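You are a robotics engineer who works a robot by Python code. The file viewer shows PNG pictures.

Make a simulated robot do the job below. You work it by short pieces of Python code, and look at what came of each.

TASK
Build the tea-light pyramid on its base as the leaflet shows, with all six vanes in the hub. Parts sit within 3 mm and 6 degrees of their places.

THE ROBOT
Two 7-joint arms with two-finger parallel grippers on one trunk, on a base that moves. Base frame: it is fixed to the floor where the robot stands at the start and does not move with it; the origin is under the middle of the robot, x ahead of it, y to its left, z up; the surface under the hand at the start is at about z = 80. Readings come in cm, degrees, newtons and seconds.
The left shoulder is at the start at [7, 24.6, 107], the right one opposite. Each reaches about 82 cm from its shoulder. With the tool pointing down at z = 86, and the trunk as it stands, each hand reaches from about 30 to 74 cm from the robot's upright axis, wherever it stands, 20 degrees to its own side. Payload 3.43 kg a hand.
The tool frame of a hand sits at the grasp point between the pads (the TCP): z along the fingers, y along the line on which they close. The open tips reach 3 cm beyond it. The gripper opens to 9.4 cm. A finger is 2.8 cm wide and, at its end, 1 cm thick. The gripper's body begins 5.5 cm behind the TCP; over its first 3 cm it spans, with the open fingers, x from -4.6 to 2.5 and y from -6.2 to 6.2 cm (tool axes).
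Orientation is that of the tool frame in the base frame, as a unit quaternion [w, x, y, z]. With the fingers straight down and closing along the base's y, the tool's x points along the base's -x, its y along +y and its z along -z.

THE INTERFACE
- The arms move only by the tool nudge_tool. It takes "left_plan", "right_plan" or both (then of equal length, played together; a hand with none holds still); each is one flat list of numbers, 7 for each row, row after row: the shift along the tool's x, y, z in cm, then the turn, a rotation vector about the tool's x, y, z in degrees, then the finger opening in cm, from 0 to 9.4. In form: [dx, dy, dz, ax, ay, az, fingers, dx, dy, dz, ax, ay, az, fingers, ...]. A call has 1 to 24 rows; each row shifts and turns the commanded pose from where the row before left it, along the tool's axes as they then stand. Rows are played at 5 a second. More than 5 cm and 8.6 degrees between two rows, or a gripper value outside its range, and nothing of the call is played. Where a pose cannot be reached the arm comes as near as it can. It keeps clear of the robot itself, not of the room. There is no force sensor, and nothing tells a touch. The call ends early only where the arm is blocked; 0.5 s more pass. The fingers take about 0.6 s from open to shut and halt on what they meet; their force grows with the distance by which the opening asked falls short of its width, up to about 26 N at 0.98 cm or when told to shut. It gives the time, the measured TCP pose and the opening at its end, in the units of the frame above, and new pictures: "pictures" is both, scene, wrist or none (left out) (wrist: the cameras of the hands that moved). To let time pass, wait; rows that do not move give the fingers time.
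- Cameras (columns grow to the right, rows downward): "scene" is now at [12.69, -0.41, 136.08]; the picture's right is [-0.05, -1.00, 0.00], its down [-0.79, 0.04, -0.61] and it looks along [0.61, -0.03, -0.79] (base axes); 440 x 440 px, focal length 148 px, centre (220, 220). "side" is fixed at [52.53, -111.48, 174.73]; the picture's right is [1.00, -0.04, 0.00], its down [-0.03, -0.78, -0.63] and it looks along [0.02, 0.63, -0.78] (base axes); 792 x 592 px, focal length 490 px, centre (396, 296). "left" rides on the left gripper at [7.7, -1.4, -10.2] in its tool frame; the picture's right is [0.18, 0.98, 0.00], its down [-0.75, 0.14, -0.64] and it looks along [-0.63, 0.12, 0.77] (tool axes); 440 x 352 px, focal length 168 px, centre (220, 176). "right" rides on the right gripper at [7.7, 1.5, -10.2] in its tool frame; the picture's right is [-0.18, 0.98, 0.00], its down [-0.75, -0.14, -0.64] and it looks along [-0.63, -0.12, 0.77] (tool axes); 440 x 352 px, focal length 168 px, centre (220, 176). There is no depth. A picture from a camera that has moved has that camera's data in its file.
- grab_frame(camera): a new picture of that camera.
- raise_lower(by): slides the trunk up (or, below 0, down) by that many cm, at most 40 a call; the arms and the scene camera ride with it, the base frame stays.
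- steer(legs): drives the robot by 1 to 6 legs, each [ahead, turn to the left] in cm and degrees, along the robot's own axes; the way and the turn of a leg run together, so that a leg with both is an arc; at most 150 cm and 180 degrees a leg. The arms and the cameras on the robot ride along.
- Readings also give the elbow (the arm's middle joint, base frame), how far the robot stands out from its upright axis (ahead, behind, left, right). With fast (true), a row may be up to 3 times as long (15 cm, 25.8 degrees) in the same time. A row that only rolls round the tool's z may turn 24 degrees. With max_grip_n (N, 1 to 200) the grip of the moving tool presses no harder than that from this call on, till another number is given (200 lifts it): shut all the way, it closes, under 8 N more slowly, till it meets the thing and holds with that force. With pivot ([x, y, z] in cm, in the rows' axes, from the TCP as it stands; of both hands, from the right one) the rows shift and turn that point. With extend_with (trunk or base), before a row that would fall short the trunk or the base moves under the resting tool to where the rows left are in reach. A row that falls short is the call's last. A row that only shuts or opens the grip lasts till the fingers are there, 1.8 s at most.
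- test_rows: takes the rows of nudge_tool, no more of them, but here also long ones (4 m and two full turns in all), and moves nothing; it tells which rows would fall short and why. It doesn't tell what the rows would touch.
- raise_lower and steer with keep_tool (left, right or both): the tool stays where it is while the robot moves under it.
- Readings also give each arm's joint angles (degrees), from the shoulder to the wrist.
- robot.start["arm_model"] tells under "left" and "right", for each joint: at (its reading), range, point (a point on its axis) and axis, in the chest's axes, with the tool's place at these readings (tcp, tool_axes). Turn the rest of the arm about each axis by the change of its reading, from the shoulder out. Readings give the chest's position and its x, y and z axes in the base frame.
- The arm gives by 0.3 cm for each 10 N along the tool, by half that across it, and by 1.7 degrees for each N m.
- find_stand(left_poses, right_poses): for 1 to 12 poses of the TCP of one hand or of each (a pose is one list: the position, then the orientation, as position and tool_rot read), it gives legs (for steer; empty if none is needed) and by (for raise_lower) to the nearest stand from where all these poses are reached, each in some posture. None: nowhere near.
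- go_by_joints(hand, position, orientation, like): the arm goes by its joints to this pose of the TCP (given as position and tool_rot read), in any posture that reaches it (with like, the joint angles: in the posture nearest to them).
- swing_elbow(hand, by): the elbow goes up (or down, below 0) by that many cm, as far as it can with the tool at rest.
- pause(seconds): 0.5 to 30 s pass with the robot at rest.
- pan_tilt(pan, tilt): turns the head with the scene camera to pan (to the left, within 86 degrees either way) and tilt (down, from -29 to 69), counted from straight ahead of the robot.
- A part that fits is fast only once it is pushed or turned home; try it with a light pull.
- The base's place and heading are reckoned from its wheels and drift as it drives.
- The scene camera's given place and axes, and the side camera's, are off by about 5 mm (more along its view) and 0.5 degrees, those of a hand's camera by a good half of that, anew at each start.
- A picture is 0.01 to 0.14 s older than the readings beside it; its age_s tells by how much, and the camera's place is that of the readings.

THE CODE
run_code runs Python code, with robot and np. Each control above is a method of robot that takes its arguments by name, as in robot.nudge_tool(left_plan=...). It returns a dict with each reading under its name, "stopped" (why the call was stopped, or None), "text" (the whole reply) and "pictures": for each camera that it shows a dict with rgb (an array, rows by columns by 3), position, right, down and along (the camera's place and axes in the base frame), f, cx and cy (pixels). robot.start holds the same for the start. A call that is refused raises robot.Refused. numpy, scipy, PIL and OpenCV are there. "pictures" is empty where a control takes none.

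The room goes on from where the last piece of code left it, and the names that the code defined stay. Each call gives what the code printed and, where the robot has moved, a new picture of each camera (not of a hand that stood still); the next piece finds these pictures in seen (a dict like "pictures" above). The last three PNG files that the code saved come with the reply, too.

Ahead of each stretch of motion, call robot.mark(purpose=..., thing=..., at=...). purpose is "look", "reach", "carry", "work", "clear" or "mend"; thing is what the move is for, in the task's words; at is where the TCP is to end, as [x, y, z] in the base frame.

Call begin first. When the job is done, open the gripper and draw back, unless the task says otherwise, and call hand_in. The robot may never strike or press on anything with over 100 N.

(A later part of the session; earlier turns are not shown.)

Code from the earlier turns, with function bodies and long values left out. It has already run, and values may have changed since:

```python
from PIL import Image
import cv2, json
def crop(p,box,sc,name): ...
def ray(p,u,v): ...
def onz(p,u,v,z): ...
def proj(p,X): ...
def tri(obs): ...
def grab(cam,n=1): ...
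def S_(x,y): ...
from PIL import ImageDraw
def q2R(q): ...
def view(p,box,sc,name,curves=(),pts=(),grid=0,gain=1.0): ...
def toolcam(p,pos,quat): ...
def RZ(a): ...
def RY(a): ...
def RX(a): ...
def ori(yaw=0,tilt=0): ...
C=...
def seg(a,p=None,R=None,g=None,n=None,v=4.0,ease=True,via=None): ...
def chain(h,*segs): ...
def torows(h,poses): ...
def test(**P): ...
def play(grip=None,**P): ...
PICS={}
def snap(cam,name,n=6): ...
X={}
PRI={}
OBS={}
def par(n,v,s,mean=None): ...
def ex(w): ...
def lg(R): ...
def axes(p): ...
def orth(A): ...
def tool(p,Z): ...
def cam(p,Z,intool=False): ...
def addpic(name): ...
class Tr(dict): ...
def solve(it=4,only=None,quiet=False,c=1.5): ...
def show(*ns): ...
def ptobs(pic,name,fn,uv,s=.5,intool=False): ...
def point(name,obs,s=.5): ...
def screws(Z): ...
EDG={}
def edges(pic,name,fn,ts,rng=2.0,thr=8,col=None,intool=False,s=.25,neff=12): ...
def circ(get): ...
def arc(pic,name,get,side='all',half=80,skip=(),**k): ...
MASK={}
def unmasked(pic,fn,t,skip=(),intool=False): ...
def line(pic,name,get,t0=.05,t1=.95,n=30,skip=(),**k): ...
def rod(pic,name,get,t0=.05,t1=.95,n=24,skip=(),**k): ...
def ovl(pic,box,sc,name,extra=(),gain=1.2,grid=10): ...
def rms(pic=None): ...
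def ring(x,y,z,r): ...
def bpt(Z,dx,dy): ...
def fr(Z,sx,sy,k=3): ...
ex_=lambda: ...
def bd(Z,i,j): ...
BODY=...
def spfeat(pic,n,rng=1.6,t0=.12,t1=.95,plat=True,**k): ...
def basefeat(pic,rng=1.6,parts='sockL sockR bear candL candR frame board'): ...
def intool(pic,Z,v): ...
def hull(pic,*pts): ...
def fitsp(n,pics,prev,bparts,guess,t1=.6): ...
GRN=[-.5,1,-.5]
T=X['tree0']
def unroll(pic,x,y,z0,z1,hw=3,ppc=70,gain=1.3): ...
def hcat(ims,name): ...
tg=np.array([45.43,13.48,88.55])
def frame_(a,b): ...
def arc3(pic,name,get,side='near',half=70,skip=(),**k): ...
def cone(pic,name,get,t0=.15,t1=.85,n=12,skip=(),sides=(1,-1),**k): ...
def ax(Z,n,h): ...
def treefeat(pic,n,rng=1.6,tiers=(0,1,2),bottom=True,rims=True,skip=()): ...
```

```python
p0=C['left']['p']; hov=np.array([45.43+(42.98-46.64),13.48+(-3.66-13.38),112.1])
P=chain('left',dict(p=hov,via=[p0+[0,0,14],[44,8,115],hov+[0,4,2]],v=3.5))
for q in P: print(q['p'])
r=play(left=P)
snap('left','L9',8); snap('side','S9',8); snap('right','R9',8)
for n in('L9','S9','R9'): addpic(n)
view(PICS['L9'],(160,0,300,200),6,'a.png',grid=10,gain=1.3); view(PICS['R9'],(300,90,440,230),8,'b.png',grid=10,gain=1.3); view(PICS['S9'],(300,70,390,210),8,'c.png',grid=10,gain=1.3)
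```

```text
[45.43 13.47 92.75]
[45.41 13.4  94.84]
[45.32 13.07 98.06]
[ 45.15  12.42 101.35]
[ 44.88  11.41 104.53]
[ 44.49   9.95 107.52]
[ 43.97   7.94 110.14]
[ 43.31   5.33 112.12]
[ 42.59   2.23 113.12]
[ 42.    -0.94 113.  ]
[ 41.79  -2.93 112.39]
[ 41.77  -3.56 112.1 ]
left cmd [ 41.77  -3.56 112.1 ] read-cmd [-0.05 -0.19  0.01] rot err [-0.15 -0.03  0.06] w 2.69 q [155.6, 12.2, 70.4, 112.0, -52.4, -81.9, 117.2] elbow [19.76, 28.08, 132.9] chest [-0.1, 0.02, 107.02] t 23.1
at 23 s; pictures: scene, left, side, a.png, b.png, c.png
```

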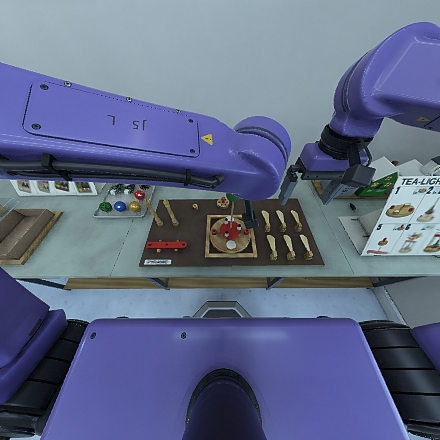

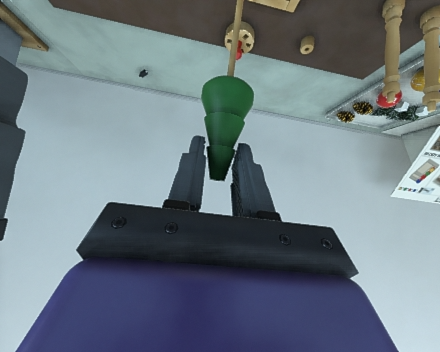

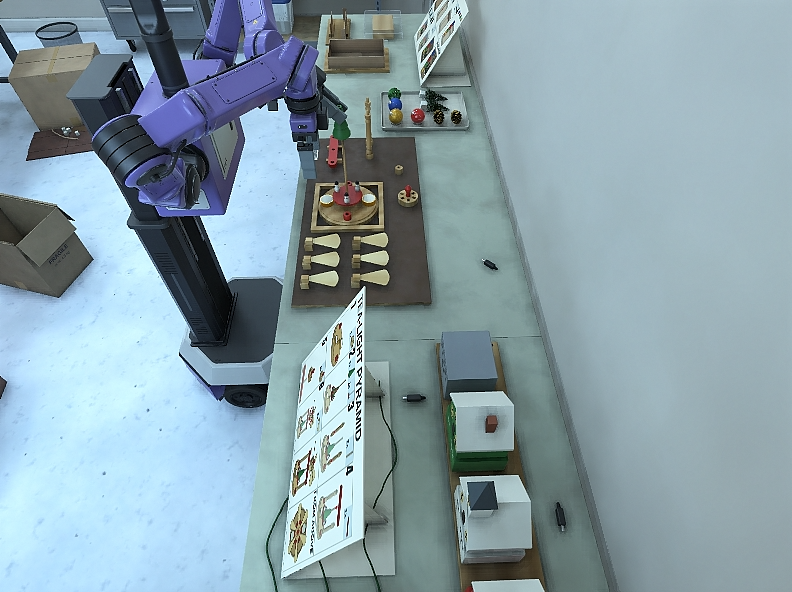

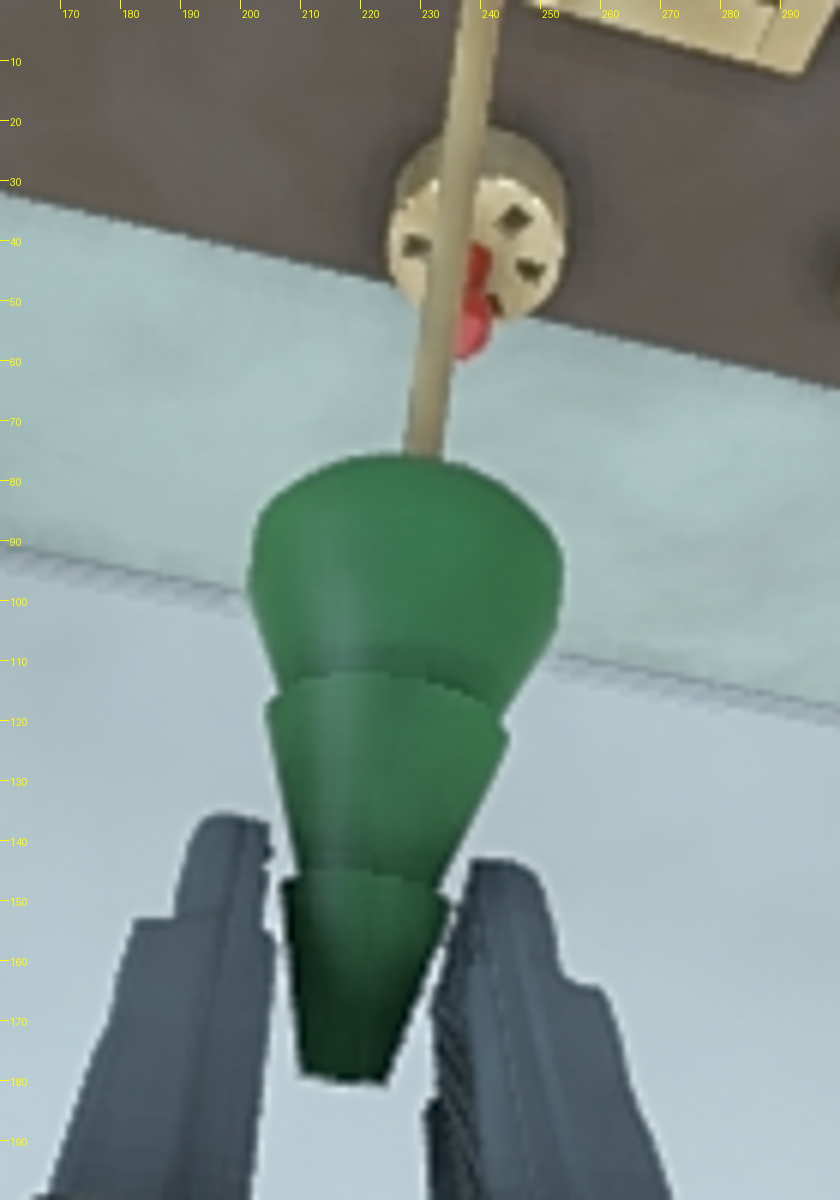

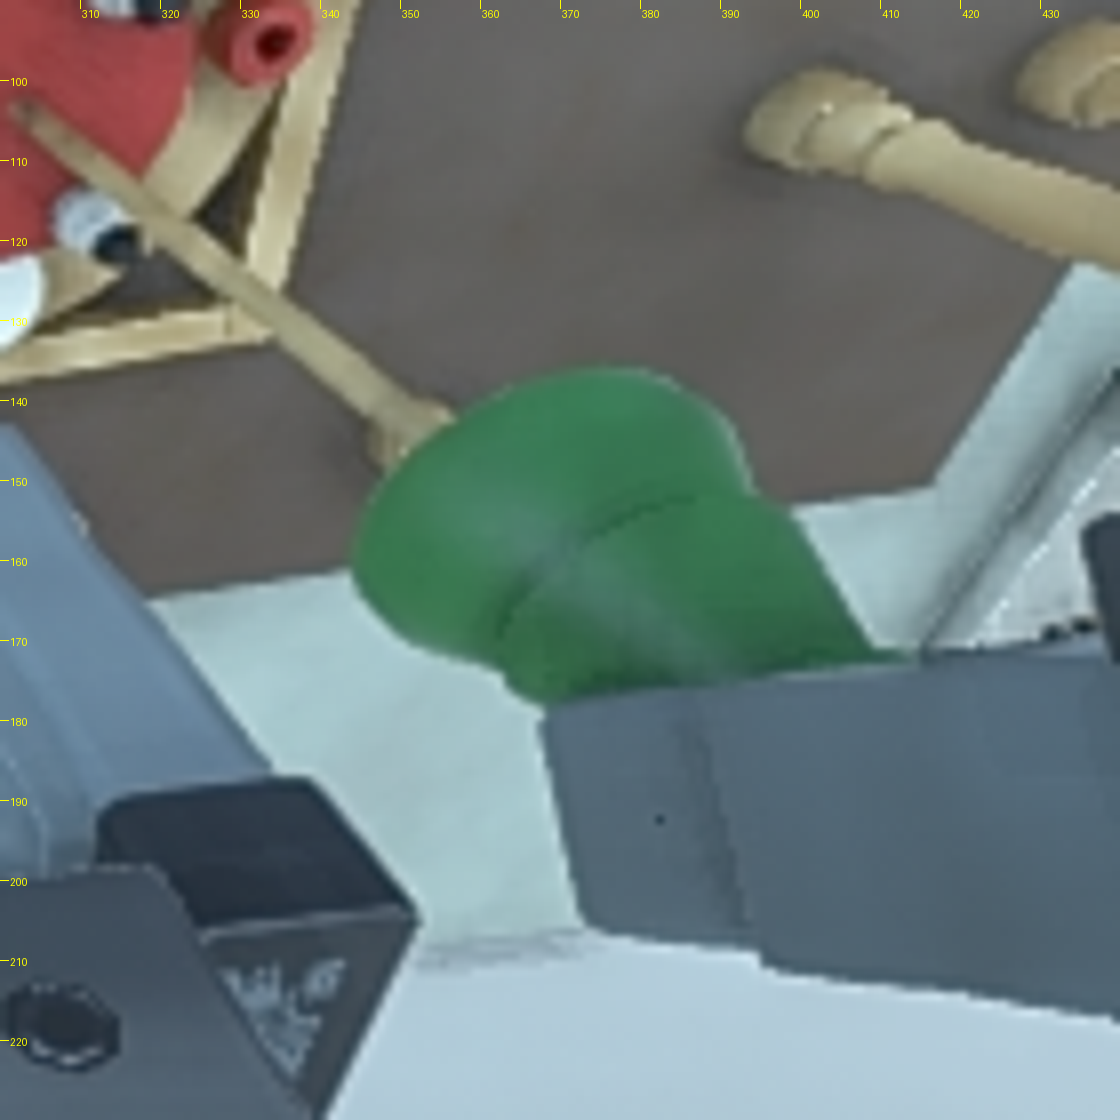

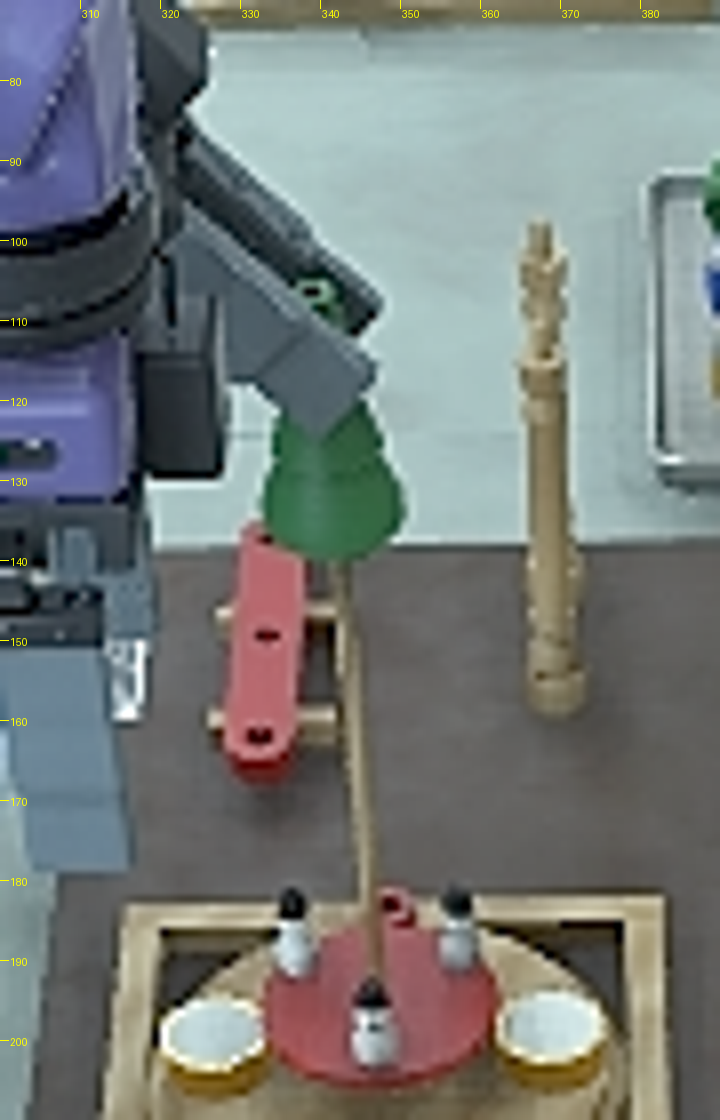

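```python
MASK['L9']=MASK['L7']; MASK['R9']=MASK['R0']+[[(366,178),(440,168),(440,220),(370,208)]]; MASK['S9']=[[(320,94),(349,116),(340,126),(326,118)]]
for k in [k for k in OBS if k[1].endswith('rim')]: OBS.pop(k); EDG.pop(k)
X['tp'][7]=2.5
par('tC',[42.98,-3.66,104.9,0,0],[1,1,1,.05,.05])
par('sp6',X['sp5'],[.02,.02,.02,.3,.3,.02])
for rng in(2,1.5,1.3):
    treefeat('L9','tC',rng); treefeat('L6','tA',rng); treefeat('R9','tC',rng,tiers=(0,1)); treefeat('S9','tC',rng,tiers=(0,1),rims=False)
    rod('L9','sp6rod',lambda Z:(Z['sp6'][:3],Z['sp6'][3:],Z['spr'][0]),.3,.96,n=40,rng=rng,thr=8,s=.3,skip=[[(220,18),(260,18),(260,62),(220,62)]])
    spfeat('R9','sp6',rng,t1=.85); spfeat('S9','sp6',rng,t1=.85)
    for k in('R9','S9'):
        sv=MASK[k]; MASK[k]=sv+[hull(k,ring(*X['sp6'][:3],4.4))]; basefeat(k,rng,'sockL sockR candR frame'); MASK[k]=sv
    line('L9','bd0',lambda Z:(bd(Z,1,1),bd(Z,1,0)),t0=.02,t1=.98,n=70,rng=rng,thr=18,s=.35,skip=[[(220,18),(260,18),(260,62),(220,62)]])
    solve(2,only=['tC','tp','sp6','d_L9','d_R9','tA'])
show('tC','tp','sp6','d_L9'); rms('L9'); rms('R9'); rms('S9')
print('offset',X['tC'][:3]-X['sp6'][3:])
hcat([ovl('L9',(190,0,270,190),6,None),ovl('R9',(320,110,420,190),7,None),ovl('S9',(325,100,360,170),8,None)],'a.png')
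```

```text
tC [ 42.91  -3.64 104.79   0.06   0.03] +- [0.02 0.02 0.02 0.01 0.  ]
tp [2.41 1.76 1.85 1.09 1.26 0.6  2.03 2.47 5.   7.8 ] +- [0.01 0.01 0.01 0.01 0.01 0.01 0.01 0.02 0.15 0.15]
sp6 [ 43.02  -3.65  85.92  43.05  -3.61 103.67] +- [0.01 0.01 0.02 0.03 0.03 0.02]
d_L9 [-0.05  0.    0.03 -0.11 -0.23 -0.05] +- [0.03 0.02 0.02 0.05 0.04 0.06]
{'tCc01': 0.11, 'tCc0-1': 0.22, 'tCc11': 0.1, 'tCc1-1': 0.2, 'tCbot': 0.21, 'tCrim': 0.97, 'sp6rod1': 0.15, 'sp6rod-1': 0.14, 'bd0': 0.15}
{'tCc01': 0.18, 'tCc0-1': 0.11, 'tCc1-1': 0.08, 'tCbot': 0.25, 'tCrim': 0.47, 'sp6plat': 0.12, 'sp6rod1': 0.13, 'sp6rod-1': 0.14, 'sockL': 0.19, 'sockbL': 0.23, 'holeL': 0.1, 'sockR': 0.12, 'sockbR': 0.16, 'holeR': 0.13, 'candR': 0.24, 'fr0': 0.08, 'fr1': 0.27, 'fr2': 0.14, 'fr3': 0.09}
{'tCc01': 0.09, 'tCc0-1': 0.4, 'tCc11': 0.45, 'tCbot': 0.22, 'sp6plat': 0.21, 'sp6rod1': 0.49, 'sp6rod-1': 0.18, 'sockbR': 0.05, 'candR': 0.27, 'fr0': 0.11, 'fr1': 0.18, 'fr2': 0.16, 'fr3': 0.12}
offset [-0.14 -0.03  1.12]
at 23 s; pictures: a.png
```

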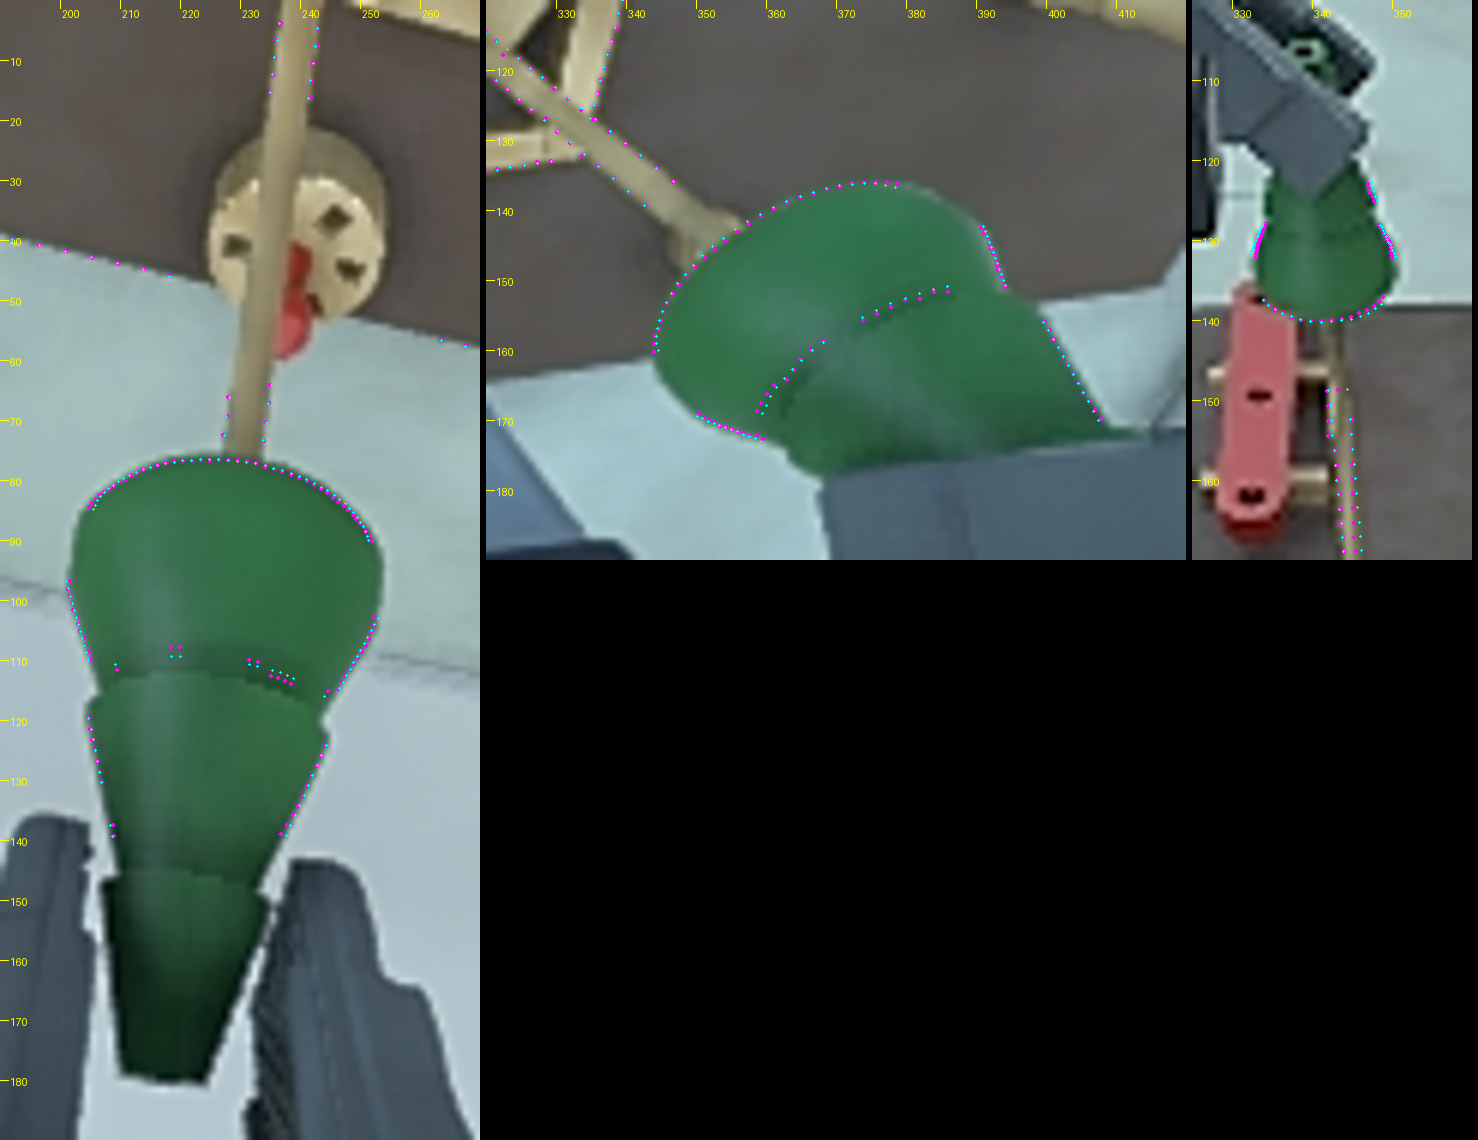

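```python
for k in [k for k in OBS if k[1].endswith('rim')]: OBS.pop(k); EDG.pop(k)
par('tq',[2.72,1.75,5.1,1.25],.3)
MASK['L9']=[BODY['left']]
for k in ('S9',): ptobs(k,'tChole',lambda Z:ax(Z,'tC',Z['tp'][9]),(339.1,106.4),.2)
OBS[('tA','top')]=lambda Z:(ax(Z,'tA',Z['tp'][9])-Z['tree0'])/.02
for rng in(2,1.5,1.3):
    for k,n in(('L9','tC'),('L6','tA'),('R9','tC')):
        arc3(k,n+'rim',lambda Z,n=n:(ax(Z,n,Z['tq'][0]),ax(Z,n,9),Z['tq'][1]),'near',60,rng=rng,col=[0,1,0],thr=4,s=.4)
        if k!='R9':
            cone(k,n+'c2',lambda Z,n=n:(ax(Z,n,5.1),ax(Z,n,7.8),Z['tp'][4],Z['tp'][5]),t0=.25,t1=.9,rng=rng,col=None if k=='L9' else GRN,thr=5,s=.3)
        treefeat(k,n,rng,tiers=(0,1),rims=False)
    solve(2,only=['tC','tp','tq','sp6','d_L9','d_R9','tA'])
show('tC','tp','tq','sp6','d_L9'); rms('L9'); rms('R9'); rms('S9'); print(OBS[('S9','tChole')](X))
print('offset',X['tC'][:3]-X['sp6'][3:], 'in tool',intool('L9',X,X['tC'][:3]),'at pick',intool('L7',X,X['tA'][:3]))
hcat([ovl('L9',(190,0,270,190),6,None),ovl('R9',(320,110,420,190),7,None),ovl('S9',(325,100,360,170),8,None,[np.array([X['sp6'][:3],X['sp6'][:3]+1.6*(X['sp6'][3:]-X['sp6'][:3])])])],'a.png')
```

```text
tC [ 42.95  -3.61 104.81   0.02   0.01] +- [0.01 0.02 0.02 0.   0.  ]
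tp [2.41 1.75 1.85 1.07 1.25 0.61 2.03 2.3  5.   7.82] +- [0.01 0.01 0.01 0.01 0.01 0.01 0.01 0.15 0.15 0.02]
tq [2.67 1.64 5.1  1.25] +- [0.03 0.03 0.3  0.3 ]
sp6 [ 43.02  -3.65  85.92  43.04  -3.61 103.67] +- [0.01 0.01 0.02 0.03 0.03 0.02]
d_L9 [-0.05 -0.    0.02 -0.09 -0.25 -0.04] +- [0.02 0.02 0.02 0.05 0.04 0.06]
{'tCc01': 0.19, 'tCc0-1': 0.24, 'tCc11': 0.28, 'tCc1-1': 0.11, 'tCbot': 0.37, 'sp6rod1': 0.15, 'sp6rod-1': 0.15, 'bd0': 0.15, 'tCrim': 0.19, 'tCc21': 0.3, 'tCc2-1': 0.14}
{'tCc01': 0.44, 'tCc0-1': 0.07, 'tCc1-1': 0.06, 'tCbot': 0.33, 'sp6plat': 0.12, 'sp6rod1': 0.12, 'sp6rod-1': 0.13, 'sockL': 0.19, 'sockbL': 0.23, 'holeL': 0.09, 'sockR': 0.13, 'sockbR': 0.16, 'holeR': 0.13, 'candR': 0.24, 'fr0': 0.11, 'fr1': 0.28, 'fr2': 0.14, 'fr3': 0.1, 'tCrim': 0.25}
{'tCc01': 0.12, 'tCc0-1': 0.37, 'tCc11': 0.14, 'tCbot': 0.18, 'sp6plat': 0.21, 'sp6rod1': 0.47, 'sp6rod-1': 0.18, 'sockbR': 0.05, 'candR': 0.27, 'fr0': 0.11, 'fr1': 0.18, 'fr2': 0.16, 'fr3': 0.12}
[ 2.09 -0.29]
offset [-0.09 -0.    1.13] in tool [4.29 0.02 6.03] at pick [ 4.27 -0.06  5.95]
at 23 s; pictures: a.png
```

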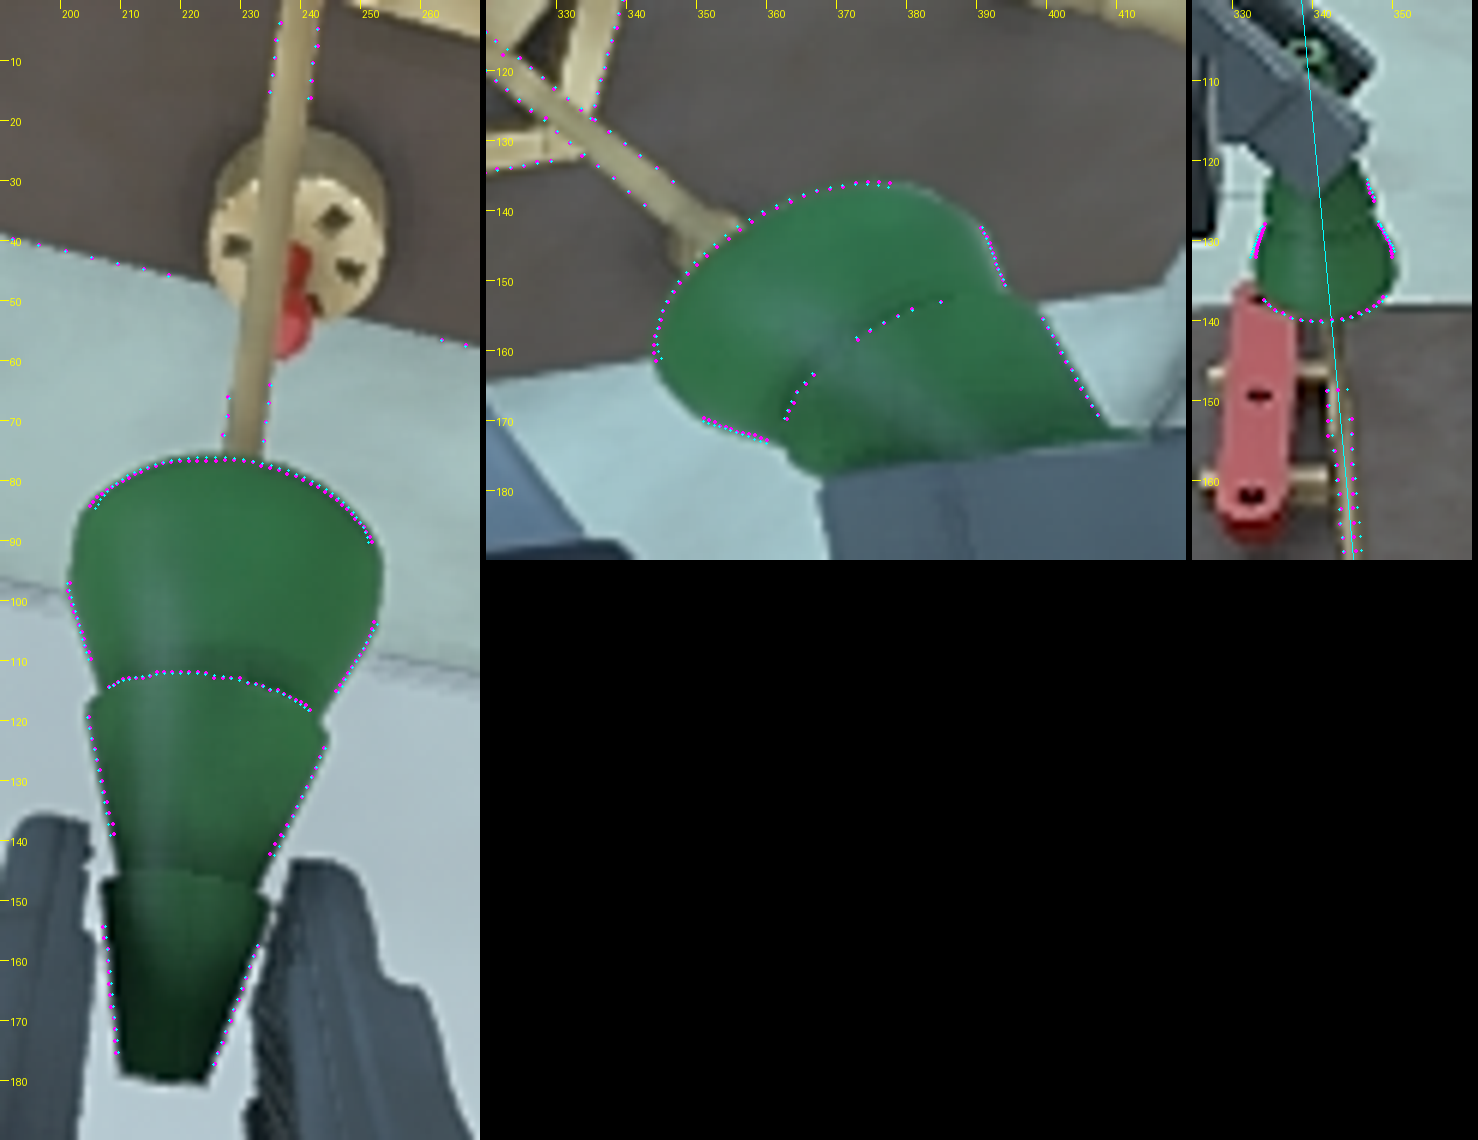

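```python
p0=C['left']['p']; t=p0+[0.07,-0.01,0]
r=play(left=chain('left',dict(p=t+[0,0,-.6],n=1,ease=False),dict(p=t+[0,0,-3.0],n=7,ease=False)))
snap('left','L10',4); snap('right','R10',4)
hcat([view(PICS['L9'],(190,0,270,190),6,None,grid=10,gain=1.2),view(PICS['L10'],(190,0,270,190),6,None,grid=10,gain=1.2),view(PICS['R10'],(310,100,400,190),6,None,grid=10,gain=1.2)],'a.png')
```

```text
left cmd [ 41.84  -3.57 109.1 ] read-cmd [0.06 0.02 0.07] rot err [ 0.   -0.03  0.  ] w 2.69 q [154.1, 11.1, 68.8, 115.0, -56.8, -79.1, 120.6] elbow [20.28, 27.81, 132.48] chest [-0.1, 0.0, 107.02] t 25.1
at 25 s; pictures: scene, left, side, a.png
```

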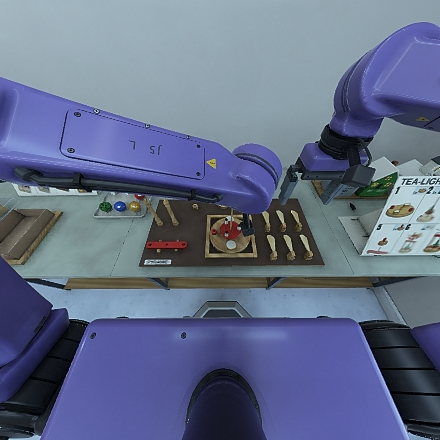

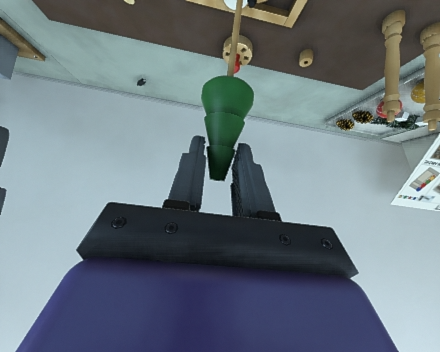

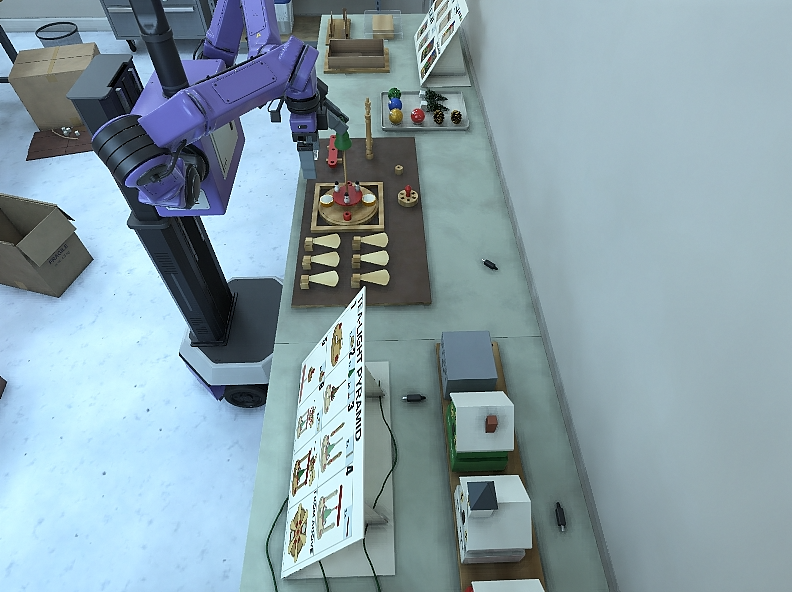

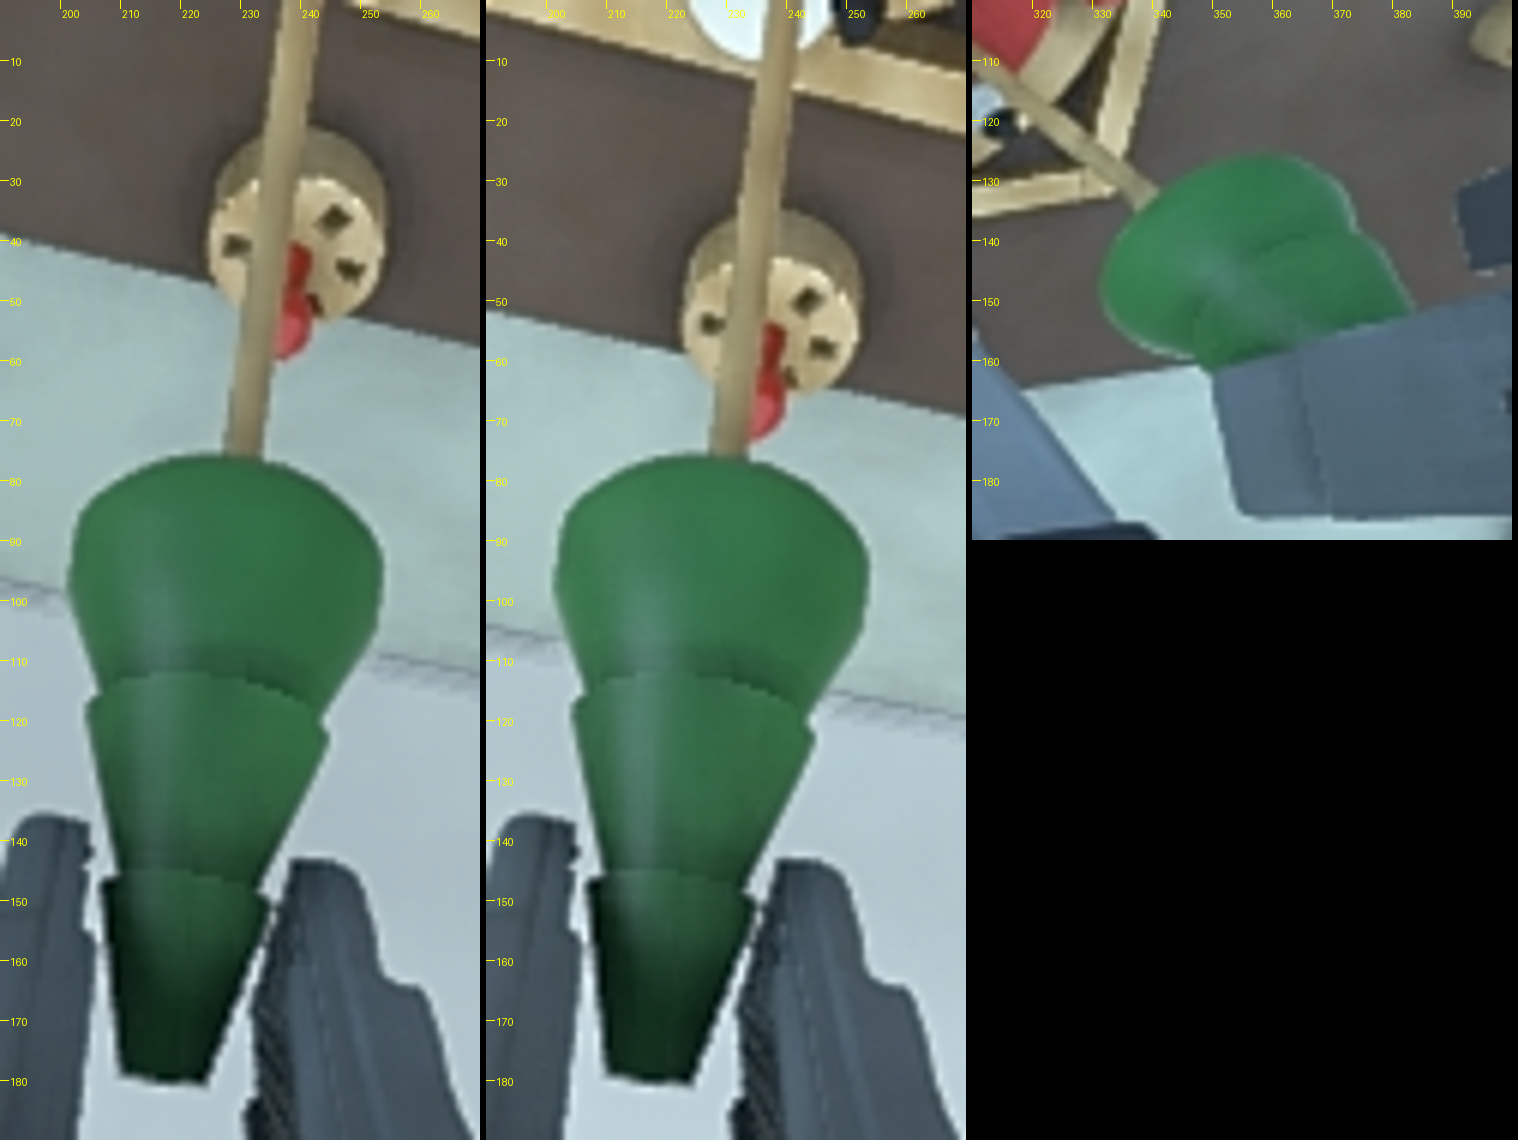

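```python
p0=C['left']['p']
r=play(left=chain('left',dict(p=p0+[0,-0.01,-15.0],n=15),dict(p=p0+[0,-0.01,-16.1],n=3,ease=False)))
snap('left','L11',6); snap('right','R11',6); snap('side','S11',6)
for n in('L11','R11','S11'): addpic(n)
hcat([view(PICS['L11'],(150,20,300,220),6,None,grid=10,gain=1.2),view(PICS['S11'],(310,140,390,230),7,None,grid=10,gain=1.2)],'a.png')
```

```text
left cmd [41.84 -3.58 93.  ] read-cmd [-0.1  -0.09  0.41] rot err [ 0.06 -0.54  0.15] w 2.69 q [144.1, -2.6, 57.7, 122.5, -82.1, -67.9, 144.3] elbow [25.14, 20.68, 129.43] chest [-0.01, 0.0, 107.05] t 29.0
at 29 s; pictures: scene, left, side, a.png
```

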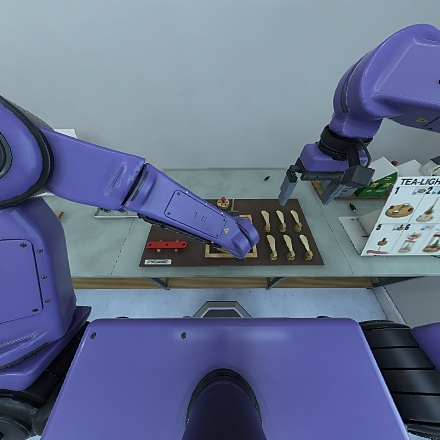

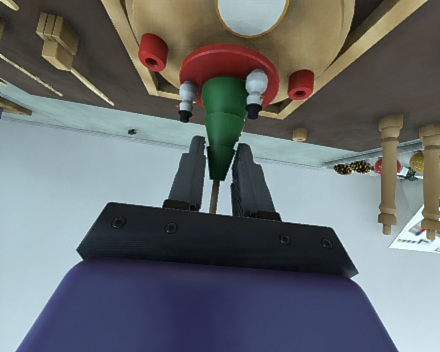

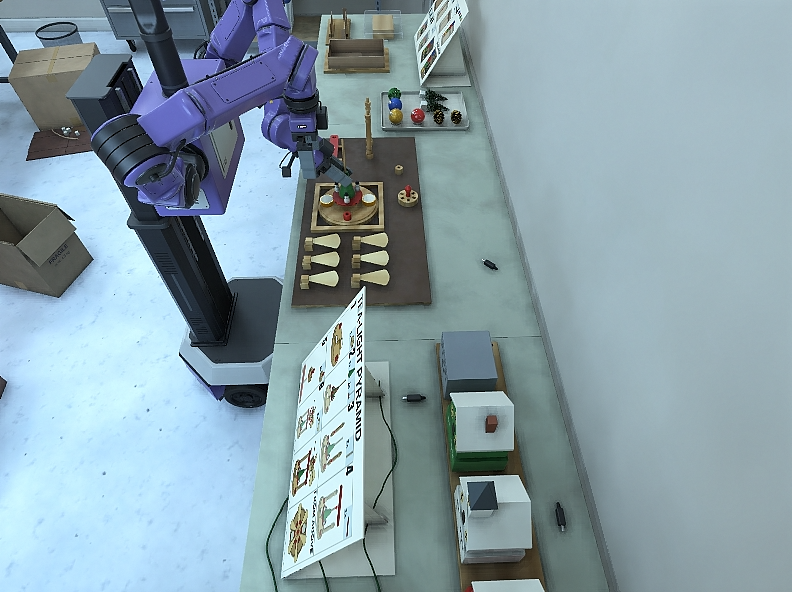

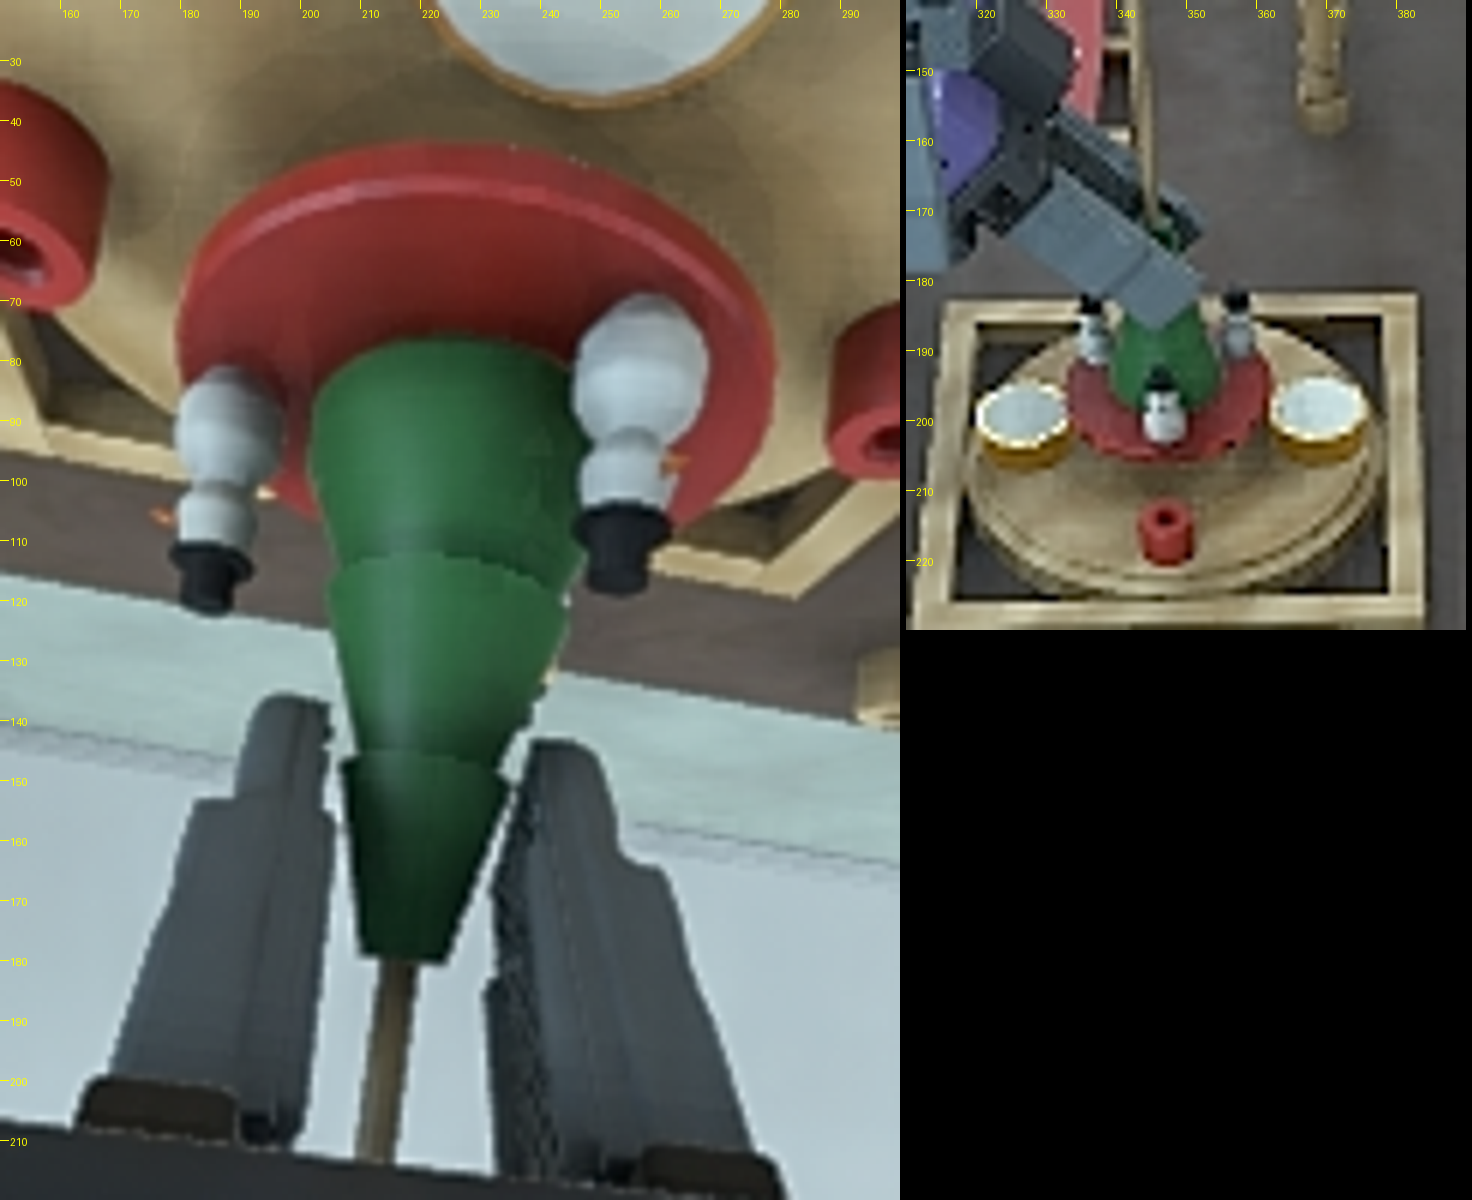

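```python
PRI['d_L11'][1][:]=[.2,.2,.4,.4,.6,.3]; X['d_L11'][:]=[-.05,0,.35,0,-.55,0]
MASK['L11']=MASK['L7']+[[(172,78),(250,70),(270,66),(270,125),(172,125)]]; MASK['R11']=MASK['R0']
par('tD',[43,-3.66,86.0,0,0],[1,1,1,.01,.01]); par('pl',[86.0,4.2],.5)
for rng in(3,2,1.3):
    basefeat('L11',rng,'sockL sockR candR frame')
    solve(2,only=['d_L11'])
MASK['L11']=MASK['L7']
for rng in(2,1.3):
    treefeat('L11','tD',rng,tiers=(1,),rims=False,skip=[[(243,66),(270,66),(270,125),(243,125)]])
    arc3('L11','tDrim',lambda Z:(ax(Z,'tD',Z['tq'][0]),ax(Z,'tD',9),Z['tq'][1]),'near',60,rng=rng,col=[0,1,0],thr=4,s=.4)
    solve(2,only=['tD'])
show('d_L11','tD')
ovl('L11',(120,20,330,130),7,'a.png',[ring(43,-3.66,z,4.22) for z in(86.1,85.5)])
view(PICS['L11'],(0,0,130,115),11,'b.png',grid=10,gain=1.3)
view(PICS['L4'],(0,0,140,150),9,'c.png',grid=10,gain=1.3)
```

```text
d_L11 [ 0.09  0.02  0.34 -0.08 -0.28 -0.08] +- [0.01 0.01 0.01 0.04 0.07 0.06]
tD [43.05 -3.63 86.1   0.01  0.01] +- [0.04 0.02 0.03 0.01 0.01]
at 29 s; pictures: a.png, b.png, c.png
```

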